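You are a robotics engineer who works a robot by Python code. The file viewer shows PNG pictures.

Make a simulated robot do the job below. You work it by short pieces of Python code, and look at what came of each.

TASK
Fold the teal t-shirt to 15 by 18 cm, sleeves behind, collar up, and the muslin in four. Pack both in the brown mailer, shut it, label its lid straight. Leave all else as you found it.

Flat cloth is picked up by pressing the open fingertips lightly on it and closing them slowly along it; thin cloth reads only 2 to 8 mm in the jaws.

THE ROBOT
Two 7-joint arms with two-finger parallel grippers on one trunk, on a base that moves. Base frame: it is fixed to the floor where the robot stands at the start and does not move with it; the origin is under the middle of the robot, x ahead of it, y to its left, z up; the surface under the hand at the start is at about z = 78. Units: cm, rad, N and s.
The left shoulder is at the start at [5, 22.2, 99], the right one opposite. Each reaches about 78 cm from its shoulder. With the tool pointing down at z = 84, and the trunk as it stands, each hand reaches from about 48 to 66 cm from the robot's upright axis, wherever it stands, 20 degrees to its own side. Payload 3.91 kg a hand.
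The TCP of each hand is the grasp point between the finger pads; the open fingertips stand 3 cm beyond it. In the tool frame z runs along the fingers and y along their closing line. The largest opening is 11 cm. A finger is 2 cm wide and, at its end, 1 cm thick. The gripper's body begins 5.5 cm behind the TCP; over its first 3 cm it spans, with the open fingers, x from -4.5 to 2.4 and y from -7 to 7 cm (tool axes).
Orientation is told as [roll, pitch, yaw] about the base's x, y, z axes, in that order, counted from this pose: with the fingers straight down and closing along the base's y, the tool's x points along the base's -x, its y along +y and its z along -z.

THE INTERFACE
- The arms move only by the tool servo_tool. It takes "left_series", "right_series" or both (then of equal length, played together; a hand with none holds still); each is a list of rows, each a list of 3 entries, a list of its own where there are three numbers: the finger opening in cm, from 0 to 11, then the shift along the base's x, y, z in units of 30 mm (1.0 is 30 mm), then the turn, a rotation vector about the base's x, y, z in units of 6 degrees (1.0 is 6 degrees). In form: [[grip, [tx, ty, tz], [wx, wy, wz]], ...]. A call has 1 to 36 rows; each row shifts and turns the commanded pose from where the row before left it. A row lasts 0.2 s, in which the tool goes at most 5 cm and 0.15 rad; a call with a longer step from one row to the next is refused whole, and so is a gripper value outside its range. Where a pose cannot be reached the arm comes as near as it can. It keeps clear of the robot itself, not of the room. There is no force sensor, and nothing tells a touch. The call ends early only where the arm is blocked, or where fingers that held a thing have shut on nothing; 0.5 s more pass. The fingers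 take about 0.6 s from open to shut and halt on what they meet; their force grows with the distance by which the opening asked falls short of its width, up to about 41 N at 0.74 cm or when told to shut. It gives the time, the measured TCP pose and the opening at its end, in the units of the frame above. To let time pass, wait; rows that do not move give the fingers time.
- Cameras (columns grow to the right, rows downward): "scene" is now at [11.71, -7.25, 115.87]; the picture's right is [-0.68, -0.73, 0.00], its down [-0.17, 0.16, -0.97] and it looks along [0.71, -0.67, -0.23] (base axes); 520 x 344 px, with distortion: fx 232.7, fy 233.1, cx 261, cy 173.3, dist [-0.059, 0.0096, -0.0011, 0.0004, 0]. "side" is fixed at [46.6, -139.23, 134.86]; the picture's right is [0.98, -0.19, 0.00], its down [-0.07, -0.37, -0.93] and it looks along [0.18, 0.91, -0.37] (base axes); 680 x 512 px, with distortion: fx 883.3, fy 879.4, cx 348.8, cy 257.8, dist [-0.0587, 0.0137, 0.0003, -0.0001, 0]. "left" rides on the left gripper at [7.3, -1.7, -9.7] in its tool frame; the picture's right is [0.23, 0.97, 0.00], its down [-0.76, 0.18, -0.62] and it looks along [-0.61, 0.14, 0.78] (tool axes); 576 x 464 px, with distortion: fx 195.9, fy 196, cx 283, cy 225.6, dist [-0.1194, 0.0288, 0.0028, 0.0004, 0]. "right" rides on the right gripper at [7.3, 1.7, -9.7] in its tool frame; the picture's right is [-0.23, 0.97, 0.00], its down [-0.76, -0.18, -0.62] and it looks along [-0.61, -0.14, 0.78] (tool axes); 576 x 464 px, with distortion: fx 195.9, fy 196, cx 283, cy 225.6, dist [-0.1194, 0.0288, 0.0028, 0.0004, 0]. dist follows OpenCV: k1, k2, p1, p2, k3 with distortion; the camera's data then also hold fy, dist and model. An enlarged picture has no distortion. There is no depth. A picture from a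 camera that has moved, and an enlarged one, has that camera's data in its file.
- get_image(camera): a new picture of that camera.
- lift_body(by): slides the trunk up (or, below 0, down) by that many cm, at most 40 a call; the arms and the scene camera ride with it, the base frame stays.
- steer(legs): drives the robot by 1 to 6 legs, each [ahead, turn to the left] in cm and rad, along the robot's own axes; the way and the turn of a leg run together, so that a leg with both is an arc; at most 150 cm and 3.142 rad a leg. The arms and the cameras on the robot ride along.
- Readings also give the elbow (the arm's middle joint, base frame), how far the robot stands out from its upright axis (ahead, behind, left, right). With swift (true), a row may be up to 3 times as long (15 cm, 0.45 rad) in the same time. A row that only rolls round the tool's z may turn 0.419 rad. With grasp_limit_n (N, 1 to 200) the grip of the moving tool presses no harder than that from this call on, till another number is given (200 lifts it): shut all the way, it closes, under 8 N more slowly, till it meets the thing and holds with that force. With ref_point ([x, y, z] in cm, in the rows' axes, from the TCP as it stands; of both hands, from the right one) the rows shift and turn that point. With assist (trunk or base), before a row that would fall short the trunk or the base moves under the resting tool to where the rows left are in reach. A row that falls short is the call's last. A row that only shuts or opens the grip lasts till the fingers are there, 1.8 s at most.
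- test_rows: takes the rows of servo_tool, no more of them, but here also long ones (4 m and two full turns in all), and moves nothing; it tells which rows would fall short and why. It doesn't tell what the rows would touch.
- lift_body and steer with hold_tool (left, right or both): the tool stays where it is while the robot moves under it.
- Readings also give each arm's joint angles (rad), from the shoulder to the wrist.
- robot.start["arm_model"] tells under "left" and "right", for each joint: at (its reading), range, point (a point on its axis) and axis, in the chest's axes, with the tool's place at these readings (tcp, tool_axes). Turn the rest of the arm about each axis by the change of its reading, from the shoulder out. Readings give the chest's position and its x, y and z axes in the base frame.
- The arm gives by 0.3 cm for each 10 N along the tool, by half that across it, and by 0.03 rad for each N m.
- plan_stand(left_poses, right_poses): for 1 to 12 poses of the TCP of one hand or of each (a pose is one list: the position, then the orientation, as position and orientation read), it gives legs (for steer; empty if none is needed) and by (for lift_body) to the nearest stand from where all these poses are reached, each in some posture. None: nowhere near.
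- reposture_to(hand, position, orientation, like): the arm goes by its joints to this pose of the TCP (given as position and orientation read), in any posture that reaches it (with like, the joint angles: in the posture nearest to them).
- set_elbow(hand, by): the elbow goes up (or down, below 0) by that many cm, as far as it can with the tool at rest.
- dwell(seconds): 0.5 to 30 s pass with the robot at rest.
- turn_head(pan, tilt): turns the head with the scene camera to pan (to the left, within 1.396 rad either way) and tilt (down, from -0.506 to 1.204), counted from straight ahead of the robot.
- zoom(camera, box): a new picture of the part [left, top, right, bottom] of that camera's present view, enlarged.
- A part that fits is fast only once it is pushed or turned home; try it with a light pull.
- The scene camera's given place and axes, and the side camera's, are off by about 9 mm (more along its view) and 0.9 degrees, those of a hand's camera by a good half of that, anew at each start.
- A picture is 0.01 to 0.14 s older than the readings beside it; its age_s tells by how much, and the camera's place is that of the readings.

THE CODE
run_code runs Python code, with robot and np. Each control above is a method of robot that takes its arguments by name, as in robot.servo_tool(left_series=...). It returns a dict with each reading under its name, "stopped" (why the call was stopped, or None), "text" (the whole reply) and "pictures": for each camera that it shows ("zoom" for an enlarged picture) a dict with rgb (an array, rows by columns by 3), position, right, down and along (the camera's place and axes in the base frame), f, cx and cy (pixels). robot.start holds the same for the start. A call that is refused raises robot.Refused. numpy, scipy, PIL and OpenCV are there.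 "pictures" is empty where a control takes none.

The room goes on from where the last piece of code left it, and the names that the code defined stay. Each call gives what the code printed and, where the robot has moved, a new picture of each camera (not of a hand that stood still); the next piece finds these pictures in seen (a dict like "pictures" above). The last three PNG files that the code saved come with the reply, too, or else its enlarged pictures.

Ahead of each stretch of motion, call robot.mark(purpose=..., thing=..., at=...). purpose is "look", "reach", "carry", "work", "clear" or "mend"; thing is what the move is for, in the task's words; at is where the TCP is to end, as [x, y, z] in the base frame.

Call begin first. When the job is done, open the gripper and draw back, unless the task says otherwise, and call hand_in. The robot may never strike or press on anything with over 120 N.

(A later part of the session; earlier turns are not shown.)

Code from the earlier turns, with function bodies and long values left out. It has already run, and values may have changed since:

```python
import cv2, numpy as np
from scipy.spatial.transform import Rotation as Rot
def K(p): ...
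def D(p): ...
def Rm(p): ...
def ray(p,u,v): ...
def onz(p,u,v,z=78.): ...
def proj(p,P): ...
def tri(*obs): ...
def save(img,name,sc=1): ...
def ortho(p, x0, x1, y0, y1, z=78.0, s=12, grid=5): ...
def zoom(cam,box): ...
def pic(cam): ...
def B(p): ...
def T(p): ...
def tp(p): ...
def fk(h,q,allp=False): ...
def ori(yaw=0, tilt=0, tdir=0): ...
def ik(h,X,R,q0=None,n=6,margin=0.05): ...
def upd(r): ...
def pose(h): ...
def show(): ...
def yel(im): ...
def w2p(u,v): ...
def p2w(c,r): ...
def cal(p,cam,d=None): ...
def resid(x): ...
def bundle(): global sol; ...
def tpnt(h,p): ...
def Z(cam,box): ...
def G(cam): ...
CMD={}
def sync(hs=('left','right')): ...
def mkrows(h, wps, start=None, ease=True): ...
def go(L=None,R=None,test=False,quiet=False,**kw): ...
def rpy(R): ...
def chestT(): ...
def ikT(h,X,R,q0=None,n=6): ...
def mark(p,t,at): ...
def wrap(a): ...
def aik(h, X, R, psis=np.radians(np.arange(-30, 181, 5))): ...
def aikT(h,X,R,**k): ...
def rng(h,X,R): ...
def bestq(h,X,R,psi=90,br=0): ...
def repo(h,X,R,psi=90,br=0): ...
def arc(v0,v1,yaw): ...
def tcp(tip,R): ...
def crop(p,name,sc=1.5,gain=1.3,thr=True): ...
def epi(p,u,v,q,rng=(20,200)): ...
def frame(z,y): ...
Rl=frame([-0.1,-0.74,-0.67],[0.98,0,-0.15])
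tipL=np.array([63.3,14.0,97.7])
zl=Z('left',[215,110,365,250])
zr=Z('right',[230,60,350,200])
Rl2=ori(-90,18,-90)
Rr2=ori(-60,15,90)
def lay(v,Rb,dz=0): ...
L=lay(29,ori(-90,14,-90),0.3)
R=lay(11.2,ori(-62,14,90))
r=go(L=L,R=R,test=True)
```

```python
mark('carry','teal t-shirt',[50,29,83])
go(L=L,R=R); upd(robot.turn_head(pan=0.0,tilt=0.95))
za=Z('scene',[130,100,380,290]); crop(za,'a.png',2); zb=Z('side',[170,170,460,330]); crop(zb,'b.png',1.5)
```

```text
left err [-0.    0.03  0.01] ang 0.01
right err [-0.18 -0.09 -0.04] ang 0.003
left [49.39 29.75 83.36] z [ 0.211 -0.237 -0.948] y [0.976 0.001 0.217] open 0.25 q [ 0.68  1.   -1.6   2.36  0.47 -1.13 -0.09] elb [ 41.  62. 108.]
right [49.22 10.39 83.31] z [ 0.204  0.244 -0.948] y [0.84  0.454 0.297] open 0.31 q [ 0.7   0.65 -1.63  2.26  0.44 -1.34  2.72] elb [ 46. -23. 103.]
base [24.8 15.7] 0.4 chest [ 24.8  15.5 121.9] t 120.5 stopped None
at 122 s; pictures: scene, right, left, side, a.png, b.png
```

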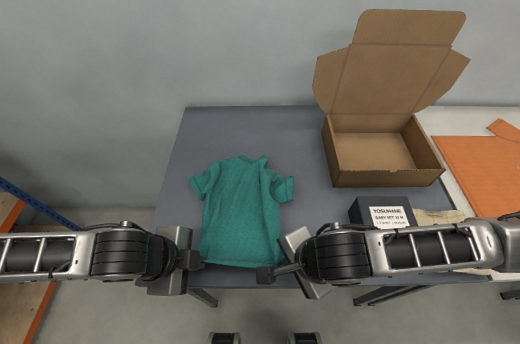

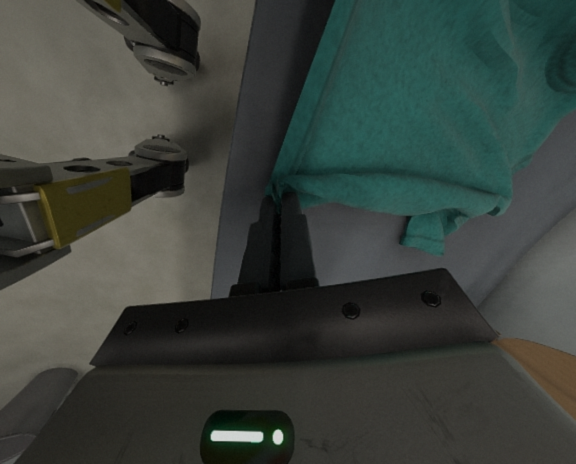

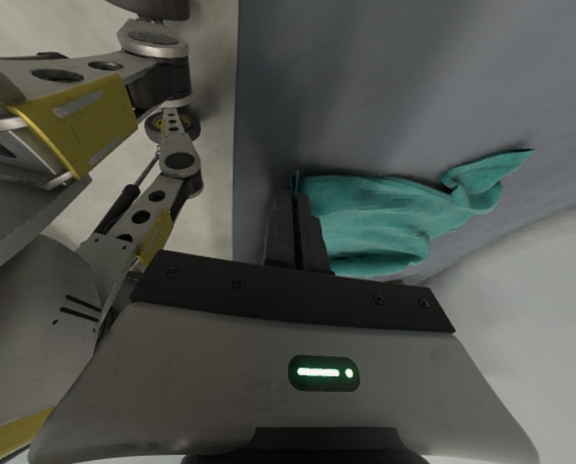

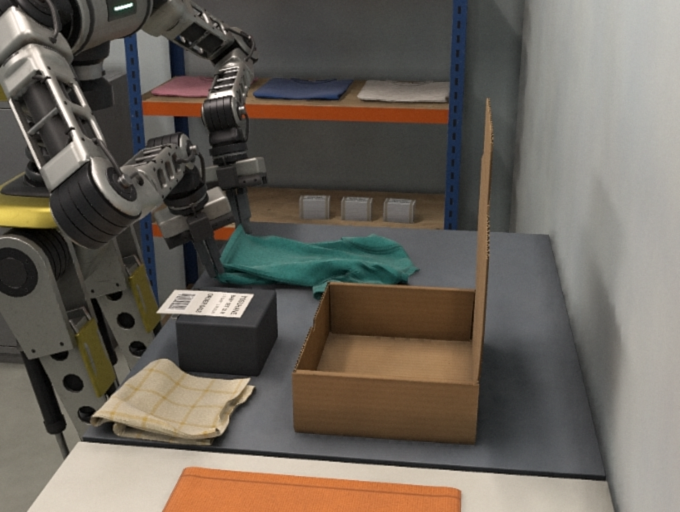

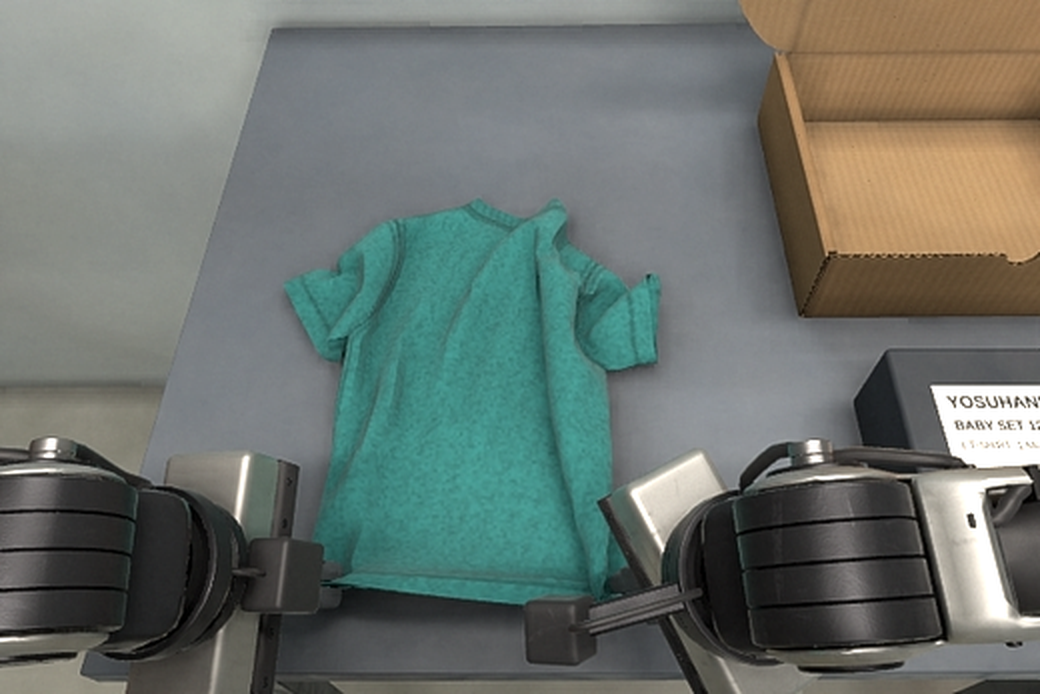

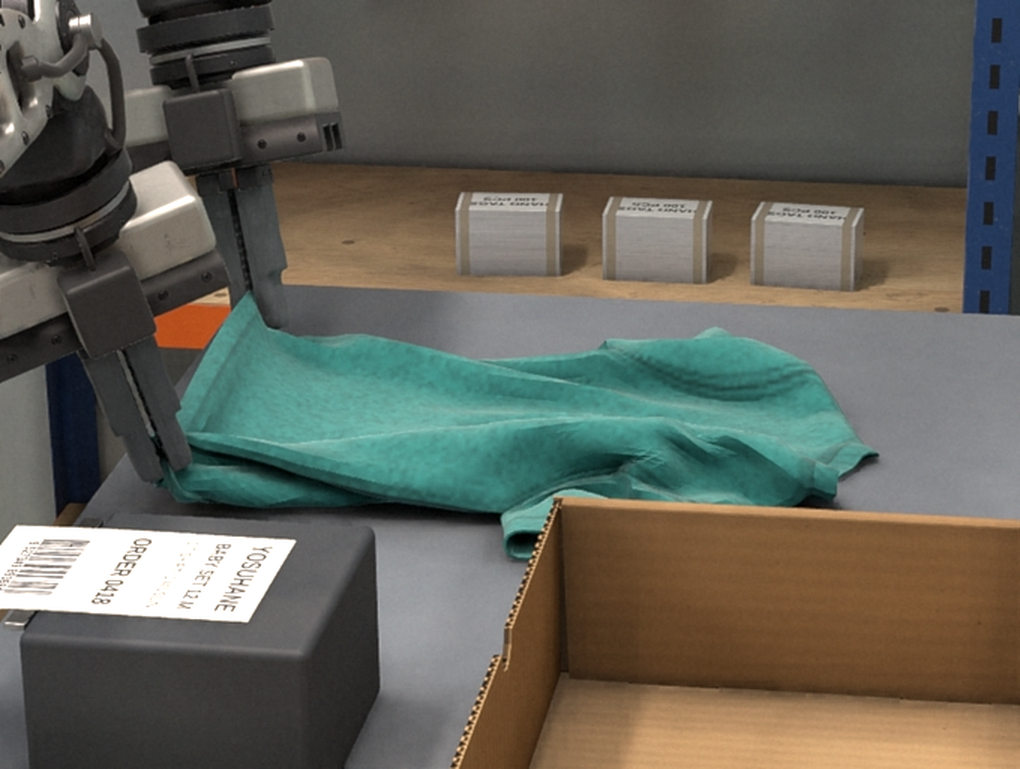

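```python
mark('clear','teal t-shirt',[60,38,93])
XL,RL=CMD['left']; XR,RR=CMD['right']
L=[(2,XL+[-.6,0,-1.2],None,None),(3,XL+[-1.4,0,-1.0],None,3.2),(3,XL+[-1,1,4],None,None),(7,[60,41,93],ori(-30),None)]
R=[(2,XR+[-.6,0,-1.2],None,None),(3,XR+[-1.4,0,-1.0],None,3.2),(3,XR+[-1,-1,4],None,None),(7,[60,-1,95],ori(-10),None)]
r=go(L=L,R=R,test=True)
if 'short' not in r['text']:
    go(L=L,R=R)
    za=Z('scene',[150,130,340,290]); save(ortho(za,43,88,-2,44,z=78.5,s=20),'a.png'); zb=Z('side',[190,200,430,320]); crop(zb,'b.png',1.5)
```

```text
rows 15 max step 3.51 0.159
every row is in reach
Traceback (most recent call last):
  File "code50", line 8, in <module>
    go(L=L,R=R)
    ~~^^^^^^^^^
  File "code14", line 29, in go
    r=upd(robot.servo_tool(**a,**kw))
          ~~~~~~~~~~~~~~~~^^^^^^^^^^
Refused: row 9 steps farther than a row can; nothing moved
at 122 s; pictures: scene, side
```

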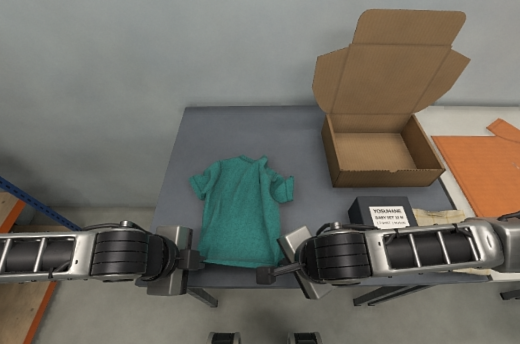

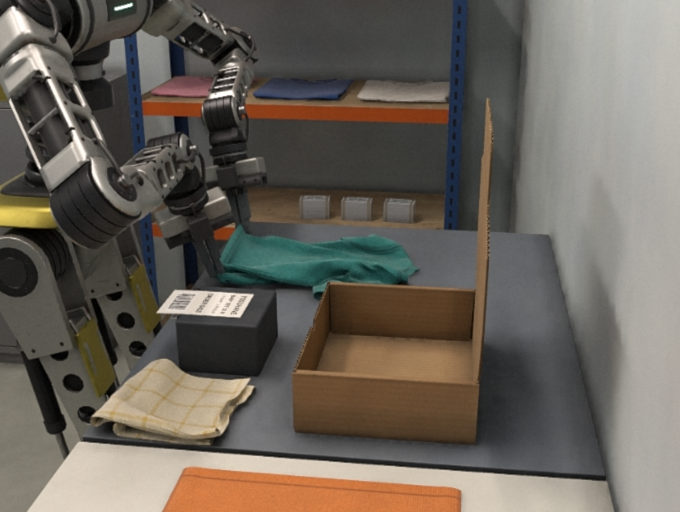

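```python
def run(L=None,R=None,**kw):
    r=go(L=L,R=R,test=True)
    if 'every row is in reach' in r['text']:
        go(L=L,R=R,**kw); return True
    return False
L[-1]=(9,)+L[-1][1:]; R[-1]=(9,)+R[-1][1:]
if run(L,R):
    za=Z('scene',[150,130,340,290]); save(ortho(za,43,88,-2,44,z=78.5,s=20),'a.png'); zb=Z('side',[190,200,430,320]); crop(zb,'b.png',1.5)
```

```text
rows 17 max step 2.72 0.124
left hand would fall short: row 10 (row 10: joint 4 at its end (1 is at the shoulder); short by 0.7 cm and 0.07 rad; another posture of the arm reaches the last pose; with assist the robot looks for a place from which the rows are in reach)
at 122 s; pictures: scene, side
```

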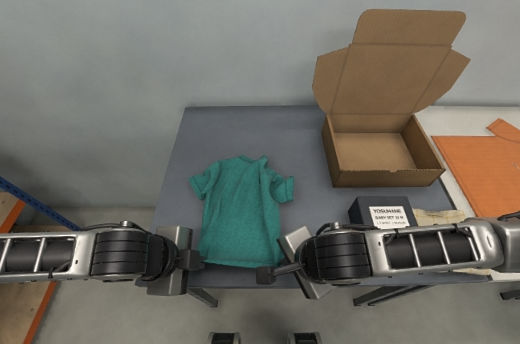

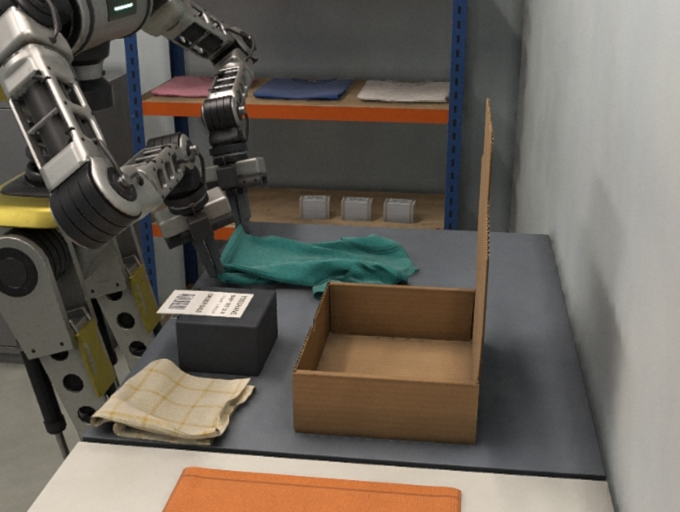

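```python
L=[(2,XL+[-.6,0,-1.2],None,None),(3,XL+[-1.4,0,-1.0],None,3.2),(4,XL+[0.5,2,3.5],ori(-85),None),(8,[64,41,92],ori(-30),None)]
R=[(2,XR+[-.6,0,-1.2],None,None),(3,XR+[-1.4,0,-1.0],None,3.2),(4,XR+[0.5,-1,3.5],ori(-55),None),(8,[62,0,94],ori(-5),None)]
if run(L,R):
    za=Z('scene',[150,130,340,290]); save(ortho(za,43,88,-2,44,z=78.5,s=20),'a.png'); zb=Z('side',[190,200,430,320]); crop(zb,'b.png',1.5)
```

```text
rows 17 max step 3.0 0.12
every row is in reach
left err [0.05 0.14 0.06] ang 0.004
right err [-0.16 -0.17  0.  ] ang 0.004
left [64.05 41.14 92.06] z [-0.002 -0.003 -1.   ] y [ 0.502  0.865 -0.003] open 3.23 q [ 0.98  1.01 -1.21  1.95  1.23 -1.53  0.35] elb [ 44.  62. 113.]
right [61.84 -0.17 94.  ] z [ 0.     0.002 -1.   ] y [0.084 0.996 0.002] open 3.17 q [ 1.16  0.81 -1.4   2.05  1.26 -1.58  1.31] elb [ 50. -27. 113.]
base [24.8 15.7] 0.4 chest [ 24.8  15.5 121.9] t 125.5 stopped None
at 125 s; pictures: scene, right, left, side, a.png, b.png
```

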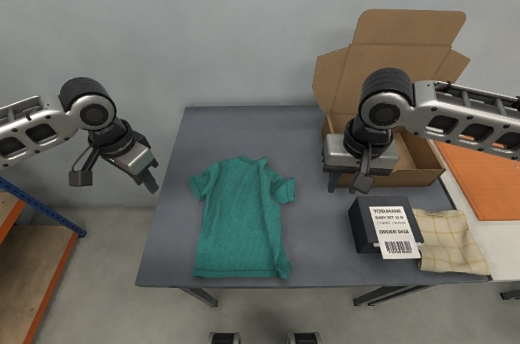

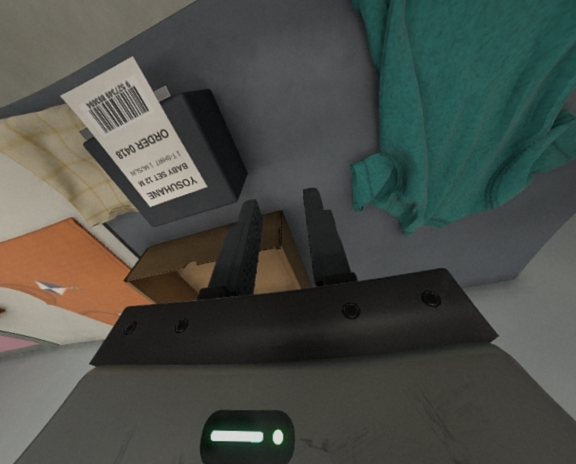

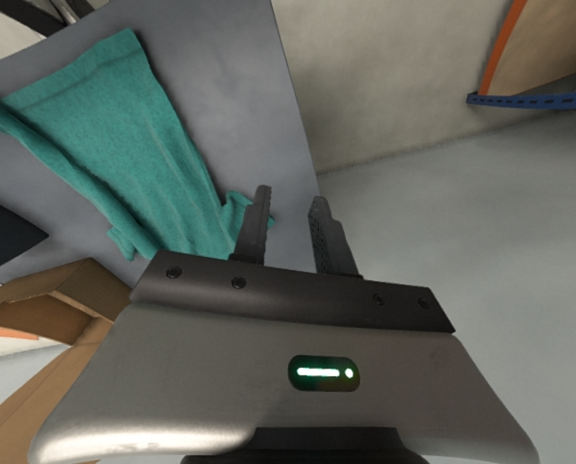

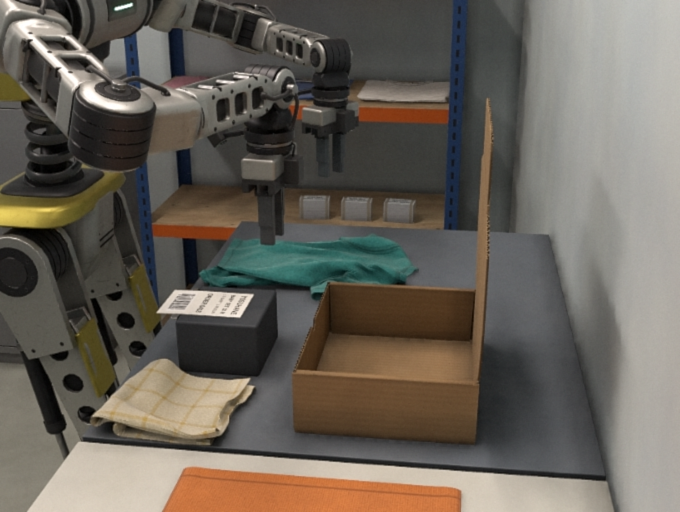

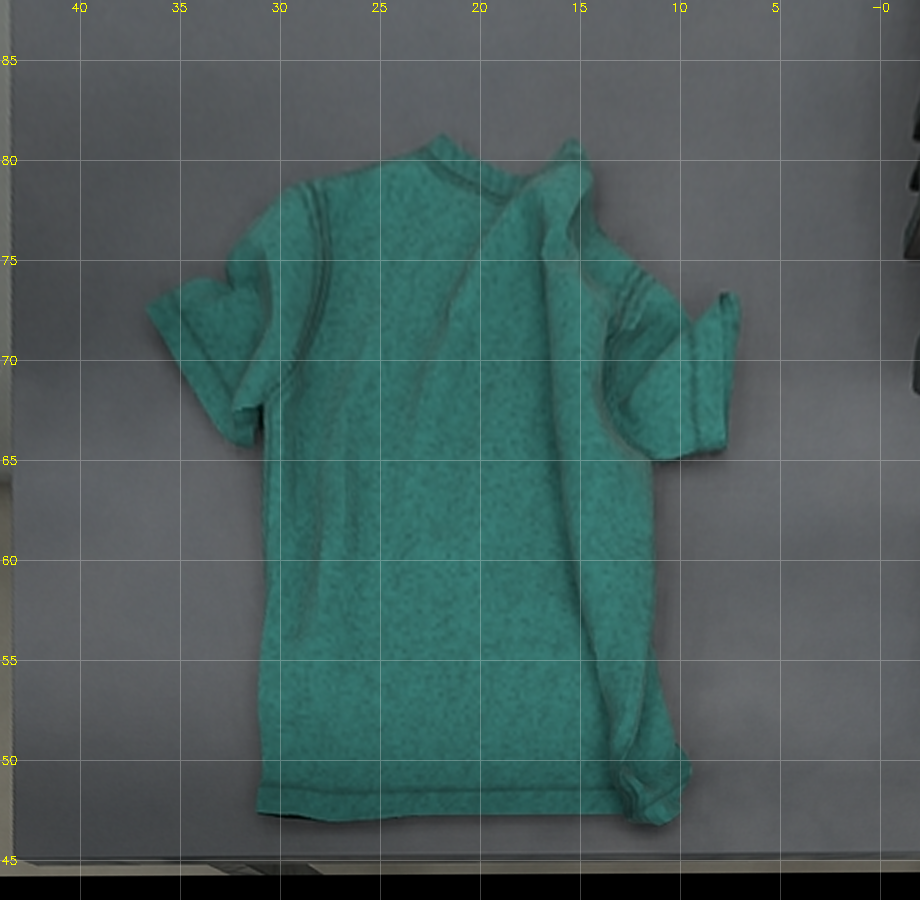

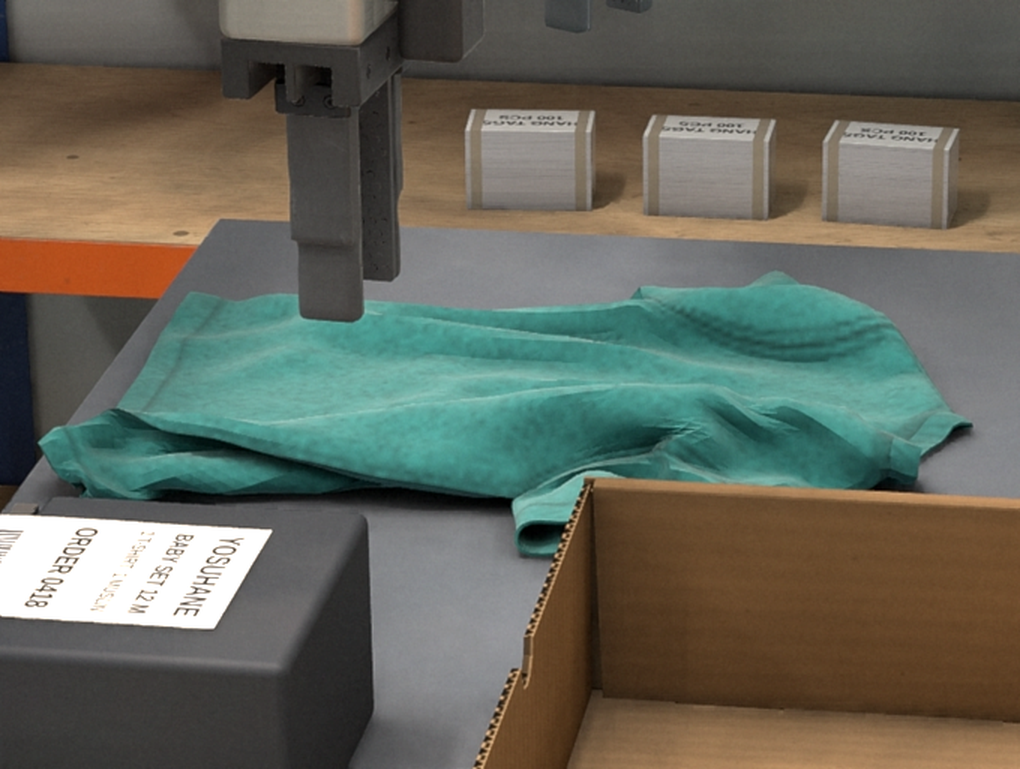

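```python
mark('reach','teal t-shirt',[71.3,34.3,81])
Rl=ori(35); Rr=ori(-4)
L=[(8,[71.2,34.4,85],Rl,3.0),(3,[71.2,34.4,82.3],None,None)]
R=[(8,[70.6,8.3,86],Rr,3.0),(3,[70.6,8.3,83],None,None)]
if run(L,R):
    zl=Z('left',[200,110,380,270]); crop(zl,'a.png',1.3); zr=Z('right',[200,110,380,270]); crop(zr,'b.png',1.3)
```

```text
rows 11 max step 2.68 0.142
every row is in reach
left err [0.03 0.08 0.06] ang 0.006
right err [-0.22 -0.16  0.01] ang 0.003
left [71.23 34.48 82.36] z [ 0.002  0.004 -1.   ] y [-0.571  0.821  0.002] open 2.93 q [ 0.86  0.59 -1.18  1.45  1.   -1.46  1.38] elb [ 50.  53. 106.]
right [70.38  8.14 83.01] z [ 0.002 -0.002 -1.   ] y [ 0.068  0.998 -0.002] open 3.17 q [ 1.07  0.37 -1.5   1.4   1.12 -1.38  1.13] elb [ 55. -15. 108.]
base [24.8 15.7] 0.4 chest [ 24.8  15.5 121.9] t 128.1 stopped None
at 128 s; pictures: scene, right, left, side, a.png, b.png
```

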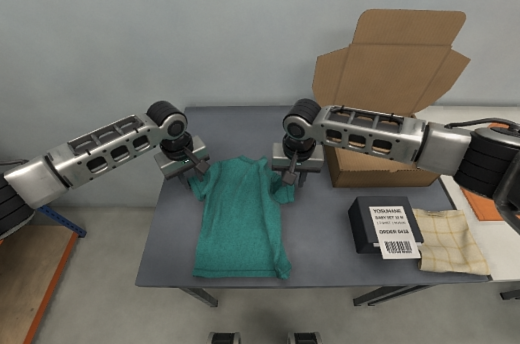

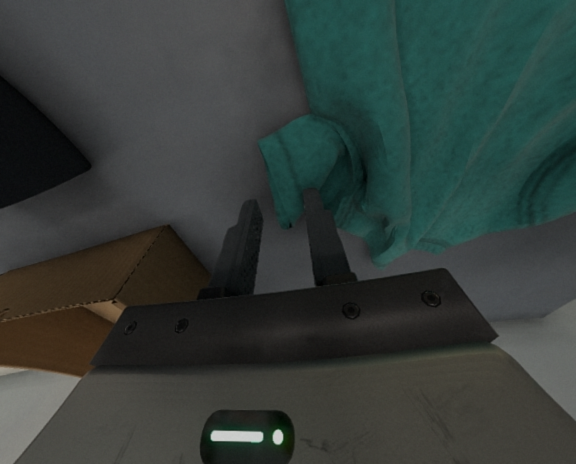

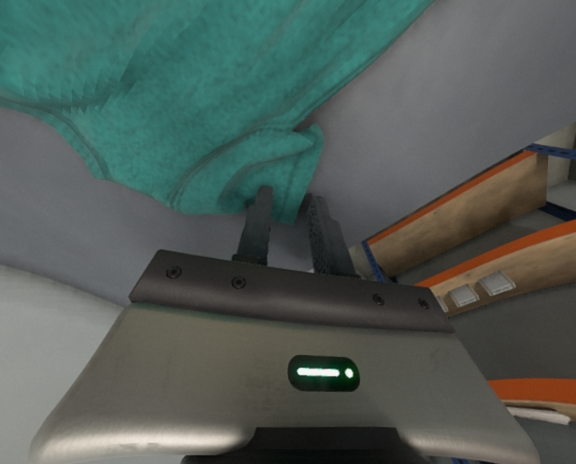

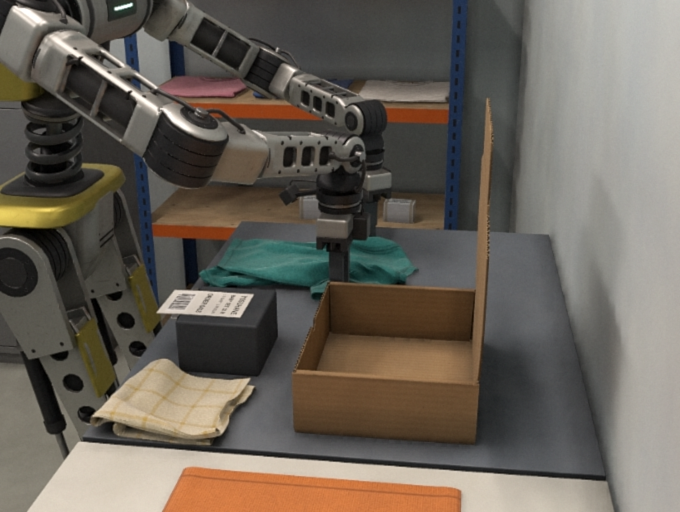

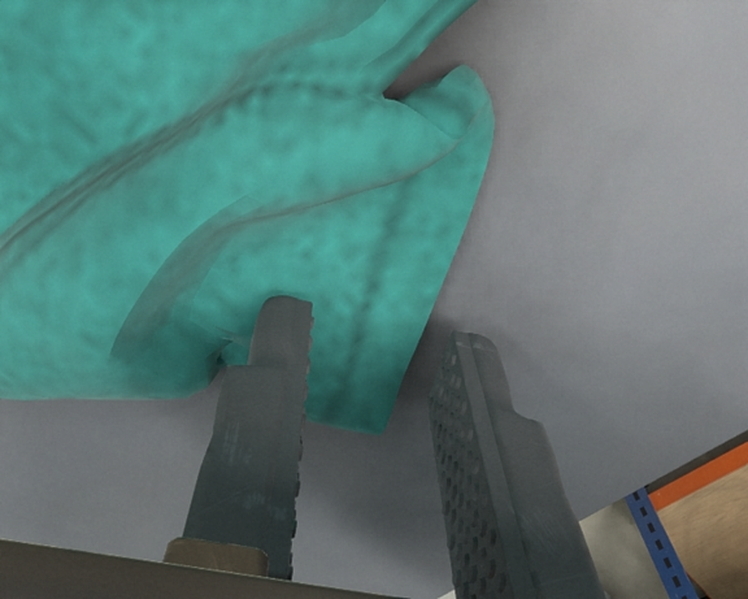

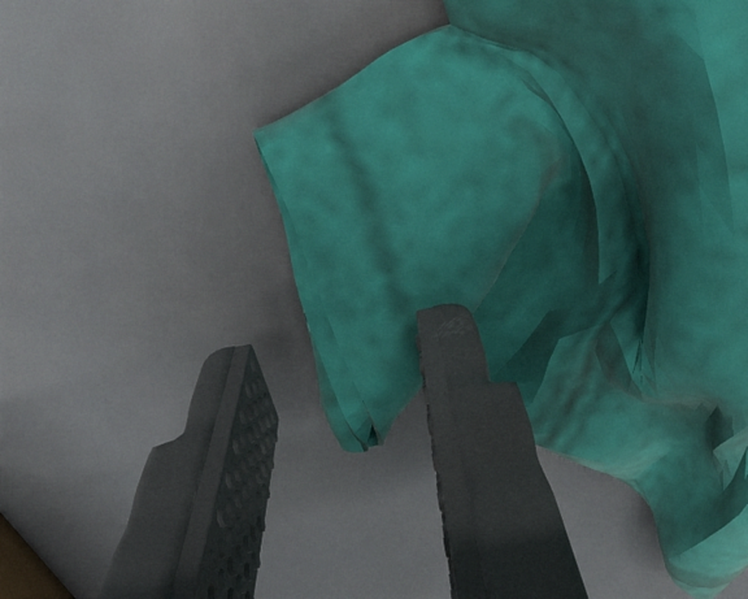

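```python
sync()
yl=Rl[:,1]; yr=Rr[:,1]
pl=np.array([71.1,34.3,80.95]); pr=np.array([69.7,8.55,80.95])
go(L=[(2,pl+[0,0,.8],None,None),(2,pl,None,None)],R=[(2,pr+[0,0,.8],None,None),(2,pr,None,None)])
go(L=[(6,pl-yl*1.0,None,0.6),(1,None,None,0)],R=[(6,pr+yr*1.1,None,0.6),(1,None,None,0)])
zl=Z('left',[200,110,380,270]); crop(zl,'a.png',1.1); zr=Z('right',[200,110,380,270]); crop(zr,'b.png',1.1)
```

```text
left err [-0.05 -0.03  0.27] ang 0.003
right err [0.07 0.04 0.51] ang 0.008
left [71.05 34.27 81.22] z [ 0.004  0.003 -1.   ] y [-0.572  0.82   0.   ] open 2.92 q [ 0.84  0.58 -1.19  1.42  0.99 -1.43  1.37] elb [ 49.  53. 105.]
right [69.77  8.59 81.46] z [ 0.007  0.004 -1.   ] y [0.068 0.998 0.004] open 3.14 q [ 1.03  0.35 -1.51  1.38  1.09 -1.35  1.13] elb [ 55. -15. 108.]
base [24.8 15.7] 0.4 chest [ 24.6  15.5 121.9] t 129.2 stopped None
left err [-0.01 -0.02  0.28] ang 0.006
right err [0.09 0.05 0.51] ang 0.006
left [71.66 33.46 81.23] z [ 0.  0. -1.] y [-0.574  0.819  0.   ] open 0.28 q [ 0.86  0.55 -1.19  1.39  0.99 -1.44  1.37] elb [ 50.  52. 105.]
right [69.87  9.7  81.46] z [ 0.005  0.003 -1.   ] y [0.068 0.998 0.003] open 0.36 q [ 1.03  0.32 -1.51  1.35  1.09 -1.36  1.14] elb [ 55. -14. 107.]
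base [24.8 15.7] 0.4 chest [ 24.7  15.5 121.9] t 131.2 stopped None
at 131 s; pictures: scene, right, left, side, a.png, b.png
```

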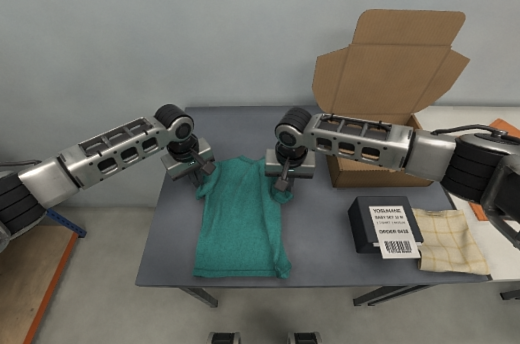

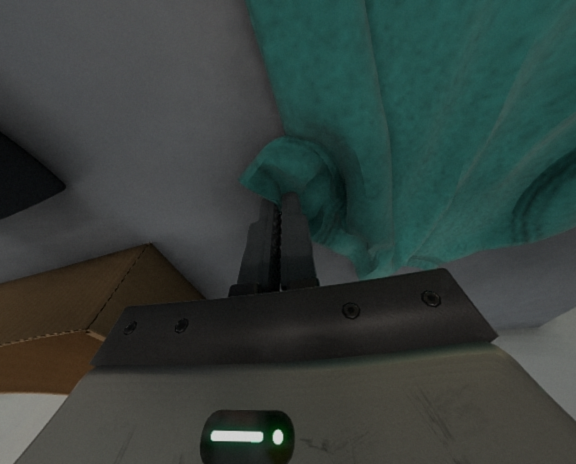

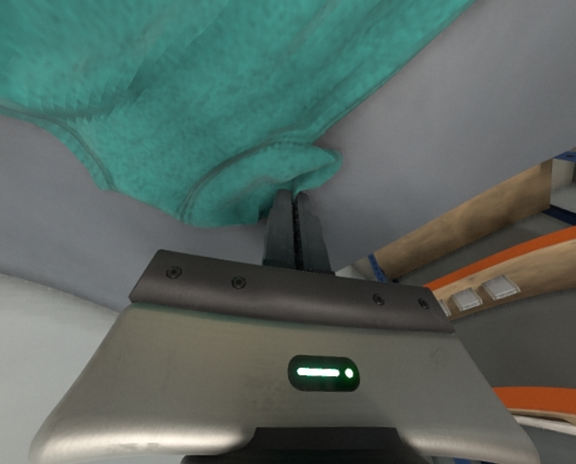

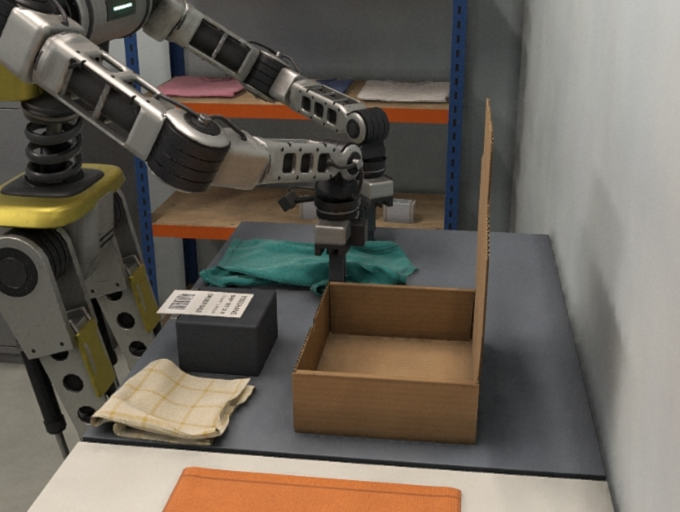

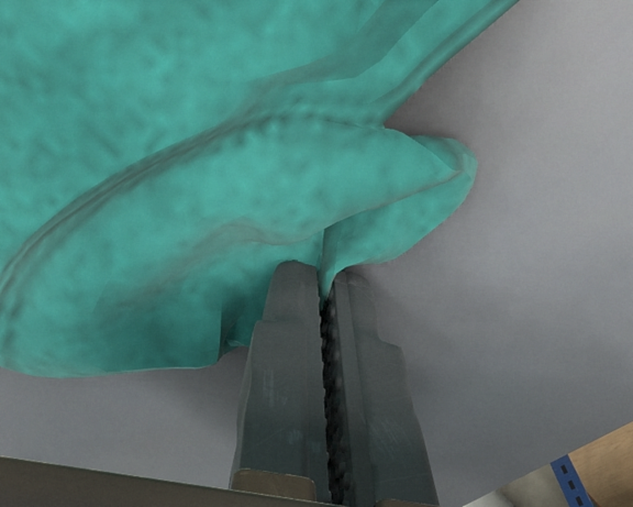

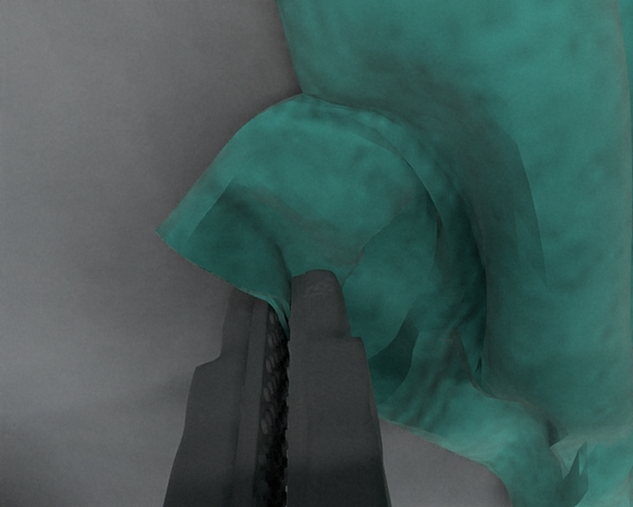

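```python
mark('work','teal t-shirt',[73.5,36.5,84])
L=[(3,[72,34,83.5],None,None),(8,[73.5,36.3,85],ori(28),None)]
R=[(3,[70.3,8.8,83.5],None,None),(8,[73,4.3,85],ori(-26),None)]
if run(L,R):
    za=Z('scene',[150,130,340,290]); save(ortho(za,43,88,-2,44,z=78.5,s=20),'a.png'); zb=Z('side',[190,200,430,320]); crop(zb,'b.png',1.5)
```

```text
rows 11 max step 1.08 0.048
every row is in reach
left err [-0.01 -0.04 -0.01] ang 0.006
right err [ 0.03 -0.04  0.  ] ang 0.004
left [73.49 36.26 84.99] z [-0.001 -0.003 -1.   ] y [-0.474  0.88  -0.002] open 0.26 q [ 0.92  0.61 -1.15  1.4   1.06 -1.49  1.19] elb [ 50.  53. 107.]
right [73.03  4.26 85.  ] z [ 0.002  0.004 -1.   ] y [0.437 0.9   0.004] open 0.35 q [ 1.08  0.44 -1.42  1.37  1.15 -1.42  1.38] elb [ 55. -17. 109.]
base [24.8 15.7] 0.4 chest [ 24.8  15.5 121.9] t 133.9 stopped None
at 134 s; pictures: scene, right, left, side, a.png, b.png
```

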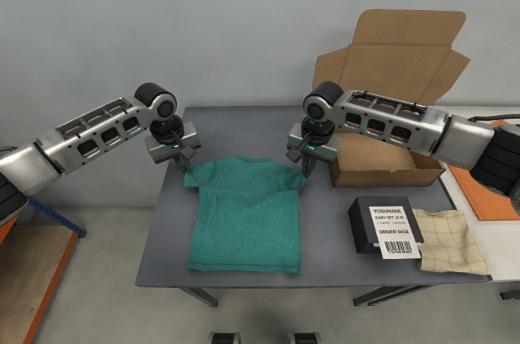

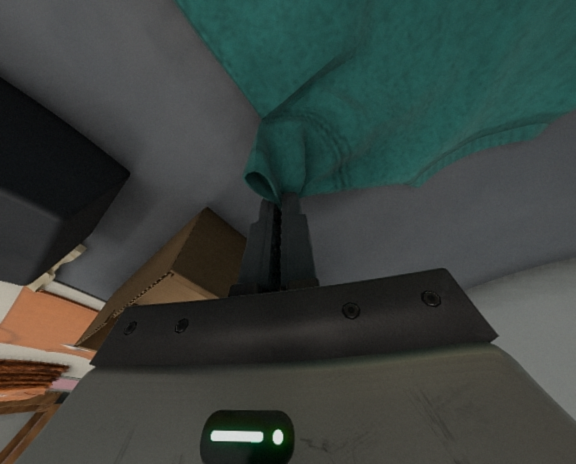

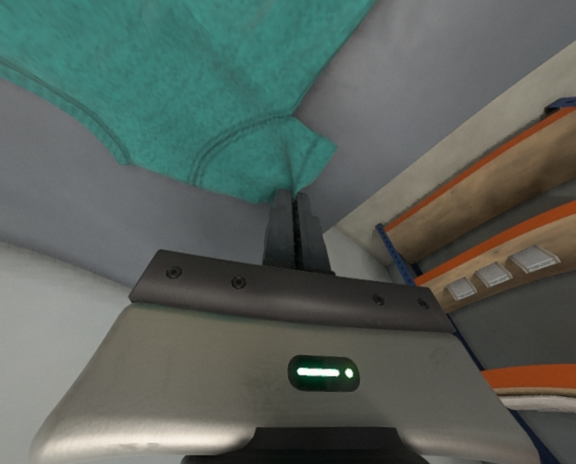

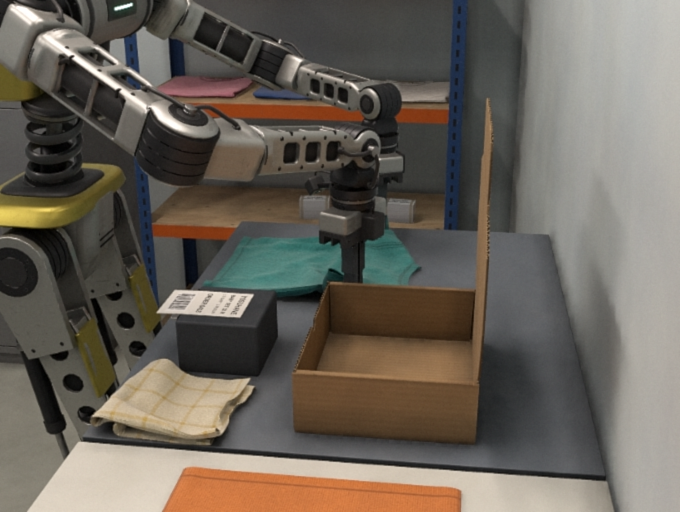

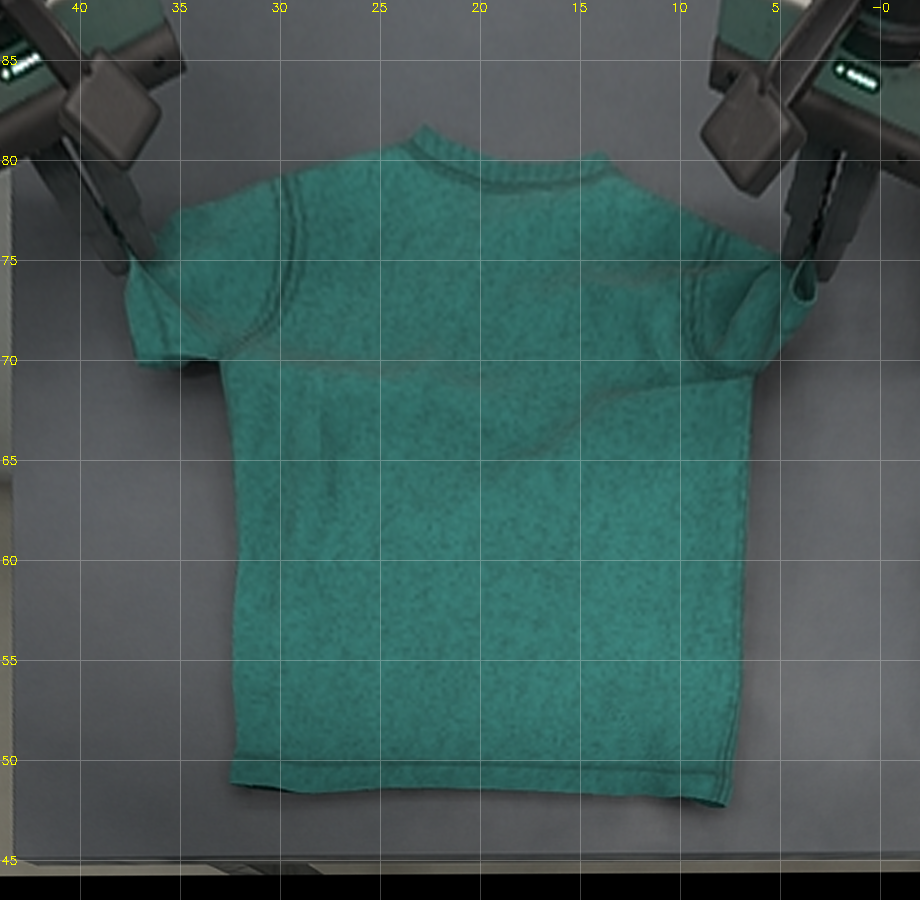

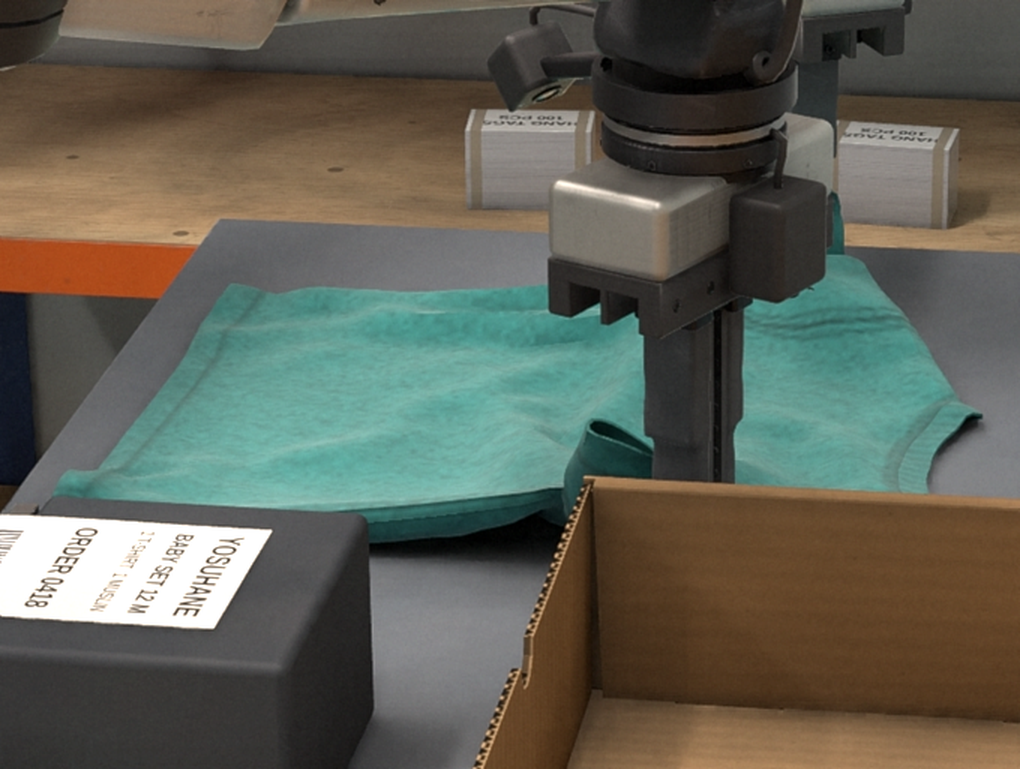

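```python
L=[(6,[73.4,37.7,82.0],ori(28,10,-62),None)]
R=[(6,[73.9,3.9,82.2],ori(-26,5,62),None)]
if run(L,R):
    za=Z('scene',[150,130,340,290]); save(ortho(za,43,88,-2,44,z=78.5,s=20),'a.png'); zr=Z('right',[180,80,420,270]); crop(zr,'b.png',1.5)
```

```text
rows 6 max step 0.55 0.029
every row is in reach
left err [0.01 0.06 0.03] ang 0.004
right err [-0.06 -0.   -0.01] ang 0.005
left [73.41 37.76 82.03] z [ 0.08  -0.15  -0.985] y [-0.464  0.869 -0.17 ] open 0.26 q [ 0.83  0.7  -1.12  1.4   1.12 -1.26  1.09] elb [ 48.  56. 106.]
right [73.84  3.9  82.19] z [ 0.045  0.079 -0.996] y [0.439 0.894 0.091] open 0.35 q [ 1.02  0.46 -1.4   1.32  1.13 -1.28  1.33] elb [ 54. -18. 108.]
base [24.8 15.7] 0.4 chest [ 24.8  15.5 121.8] t 135.5 stopped None
at 136 s; pictures: scene, right, left, side, a.png, b.png
```

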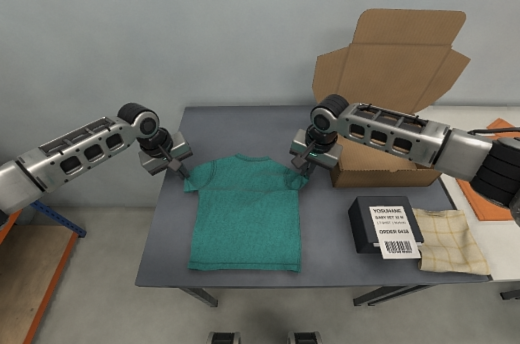

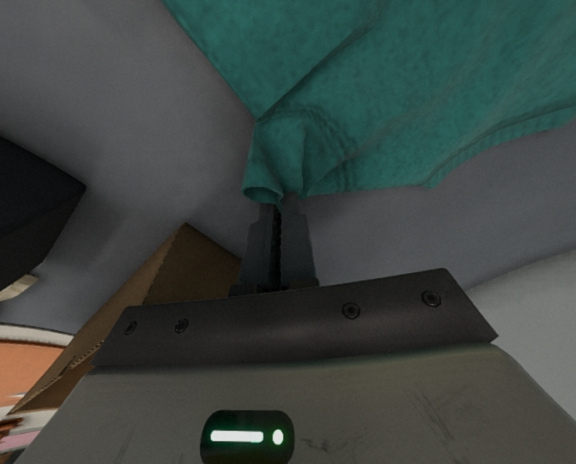

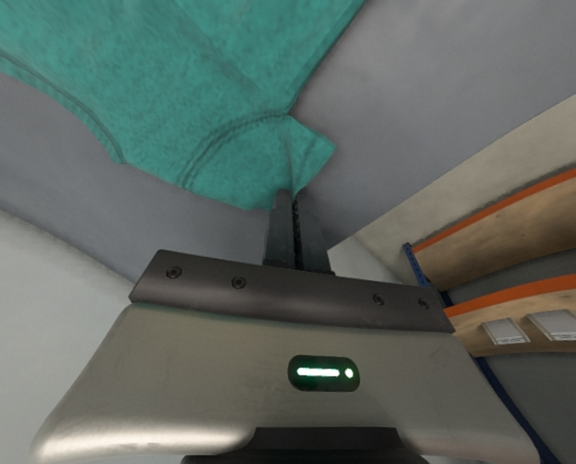

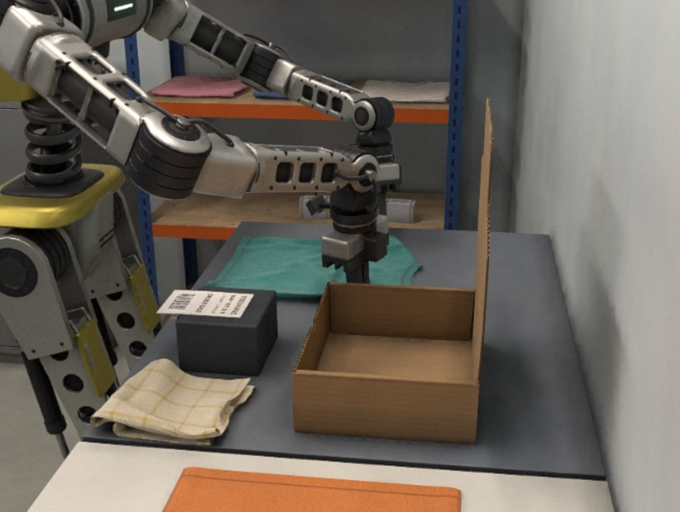

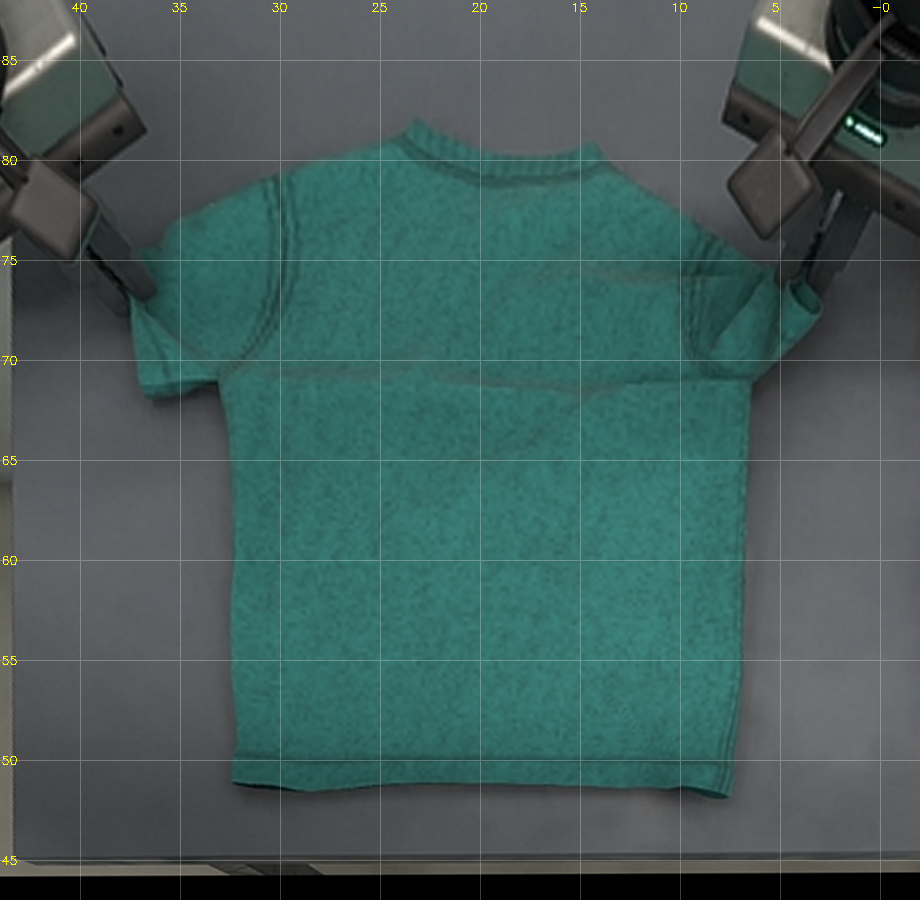

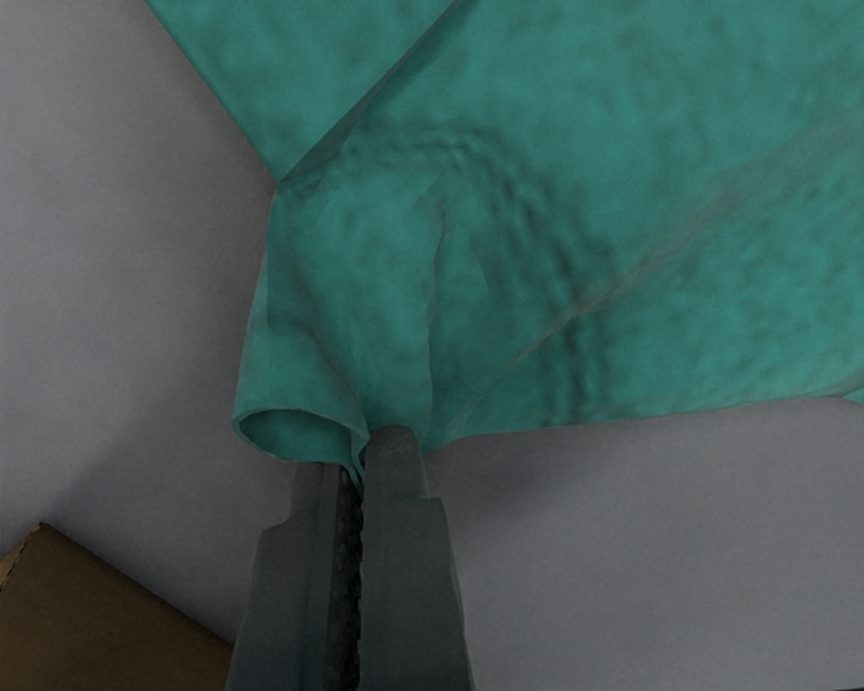

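```python
mark('clear','teal t-shirt',[72,5,88])
run(R=[(3,[73.9,3.6,82.6],None,2.8),(3,[72.5,4.5,88],ori(-20),None)],quiet=True)
mark('reach','teal t-shirt',[50.6,31.4,81])
R=[(6,[59,20,90],ori(-5),None),(5,[50.6,31.4,84.5],ori(0),None),(2,[50.6,31.4,82.6],None,None)]
if run(R=R):
    za=Z('scene',[150,130,340,290]); save(ortho(za,43,88,-2,44,z=78.5,s=20),'a.png'); zr=Z('right',[180,80,420,270]); crop(zr,'b.png',1.5)
```

```text
rows 6 max step 2.64 0.045
every row is in reach
rows 13 max step 3.9 0.044
every row is in reach
right err [ 0.01  0.03 -0.1 ] ang 0.006
left [73.43 37.73 82.03] z [ 0.08  -0.15  -0.985] y [-0.462  0.87  -0.17 ] open 0.26 q [ 0.83  0.7  -1.12  1.4   1.12 -1.26  1.09] elb [ 48.  56. 106.]
right [50.61 31.43 82.5 ] z [ 0.     0.005 -1.   ] y [0.004 1.    0.005] open 2.86 q [ 0.93 -0.25 -1.7   1.37  0.96 -1.49  1.7 ] elb [ 52.   3. 105.]
base [24.8 15.7] 0.4 chest [ 24.8  15.5 121.9] t 140.3 stopped None
at 140 s; pictures: scene, right, side, a.png, b.png
```

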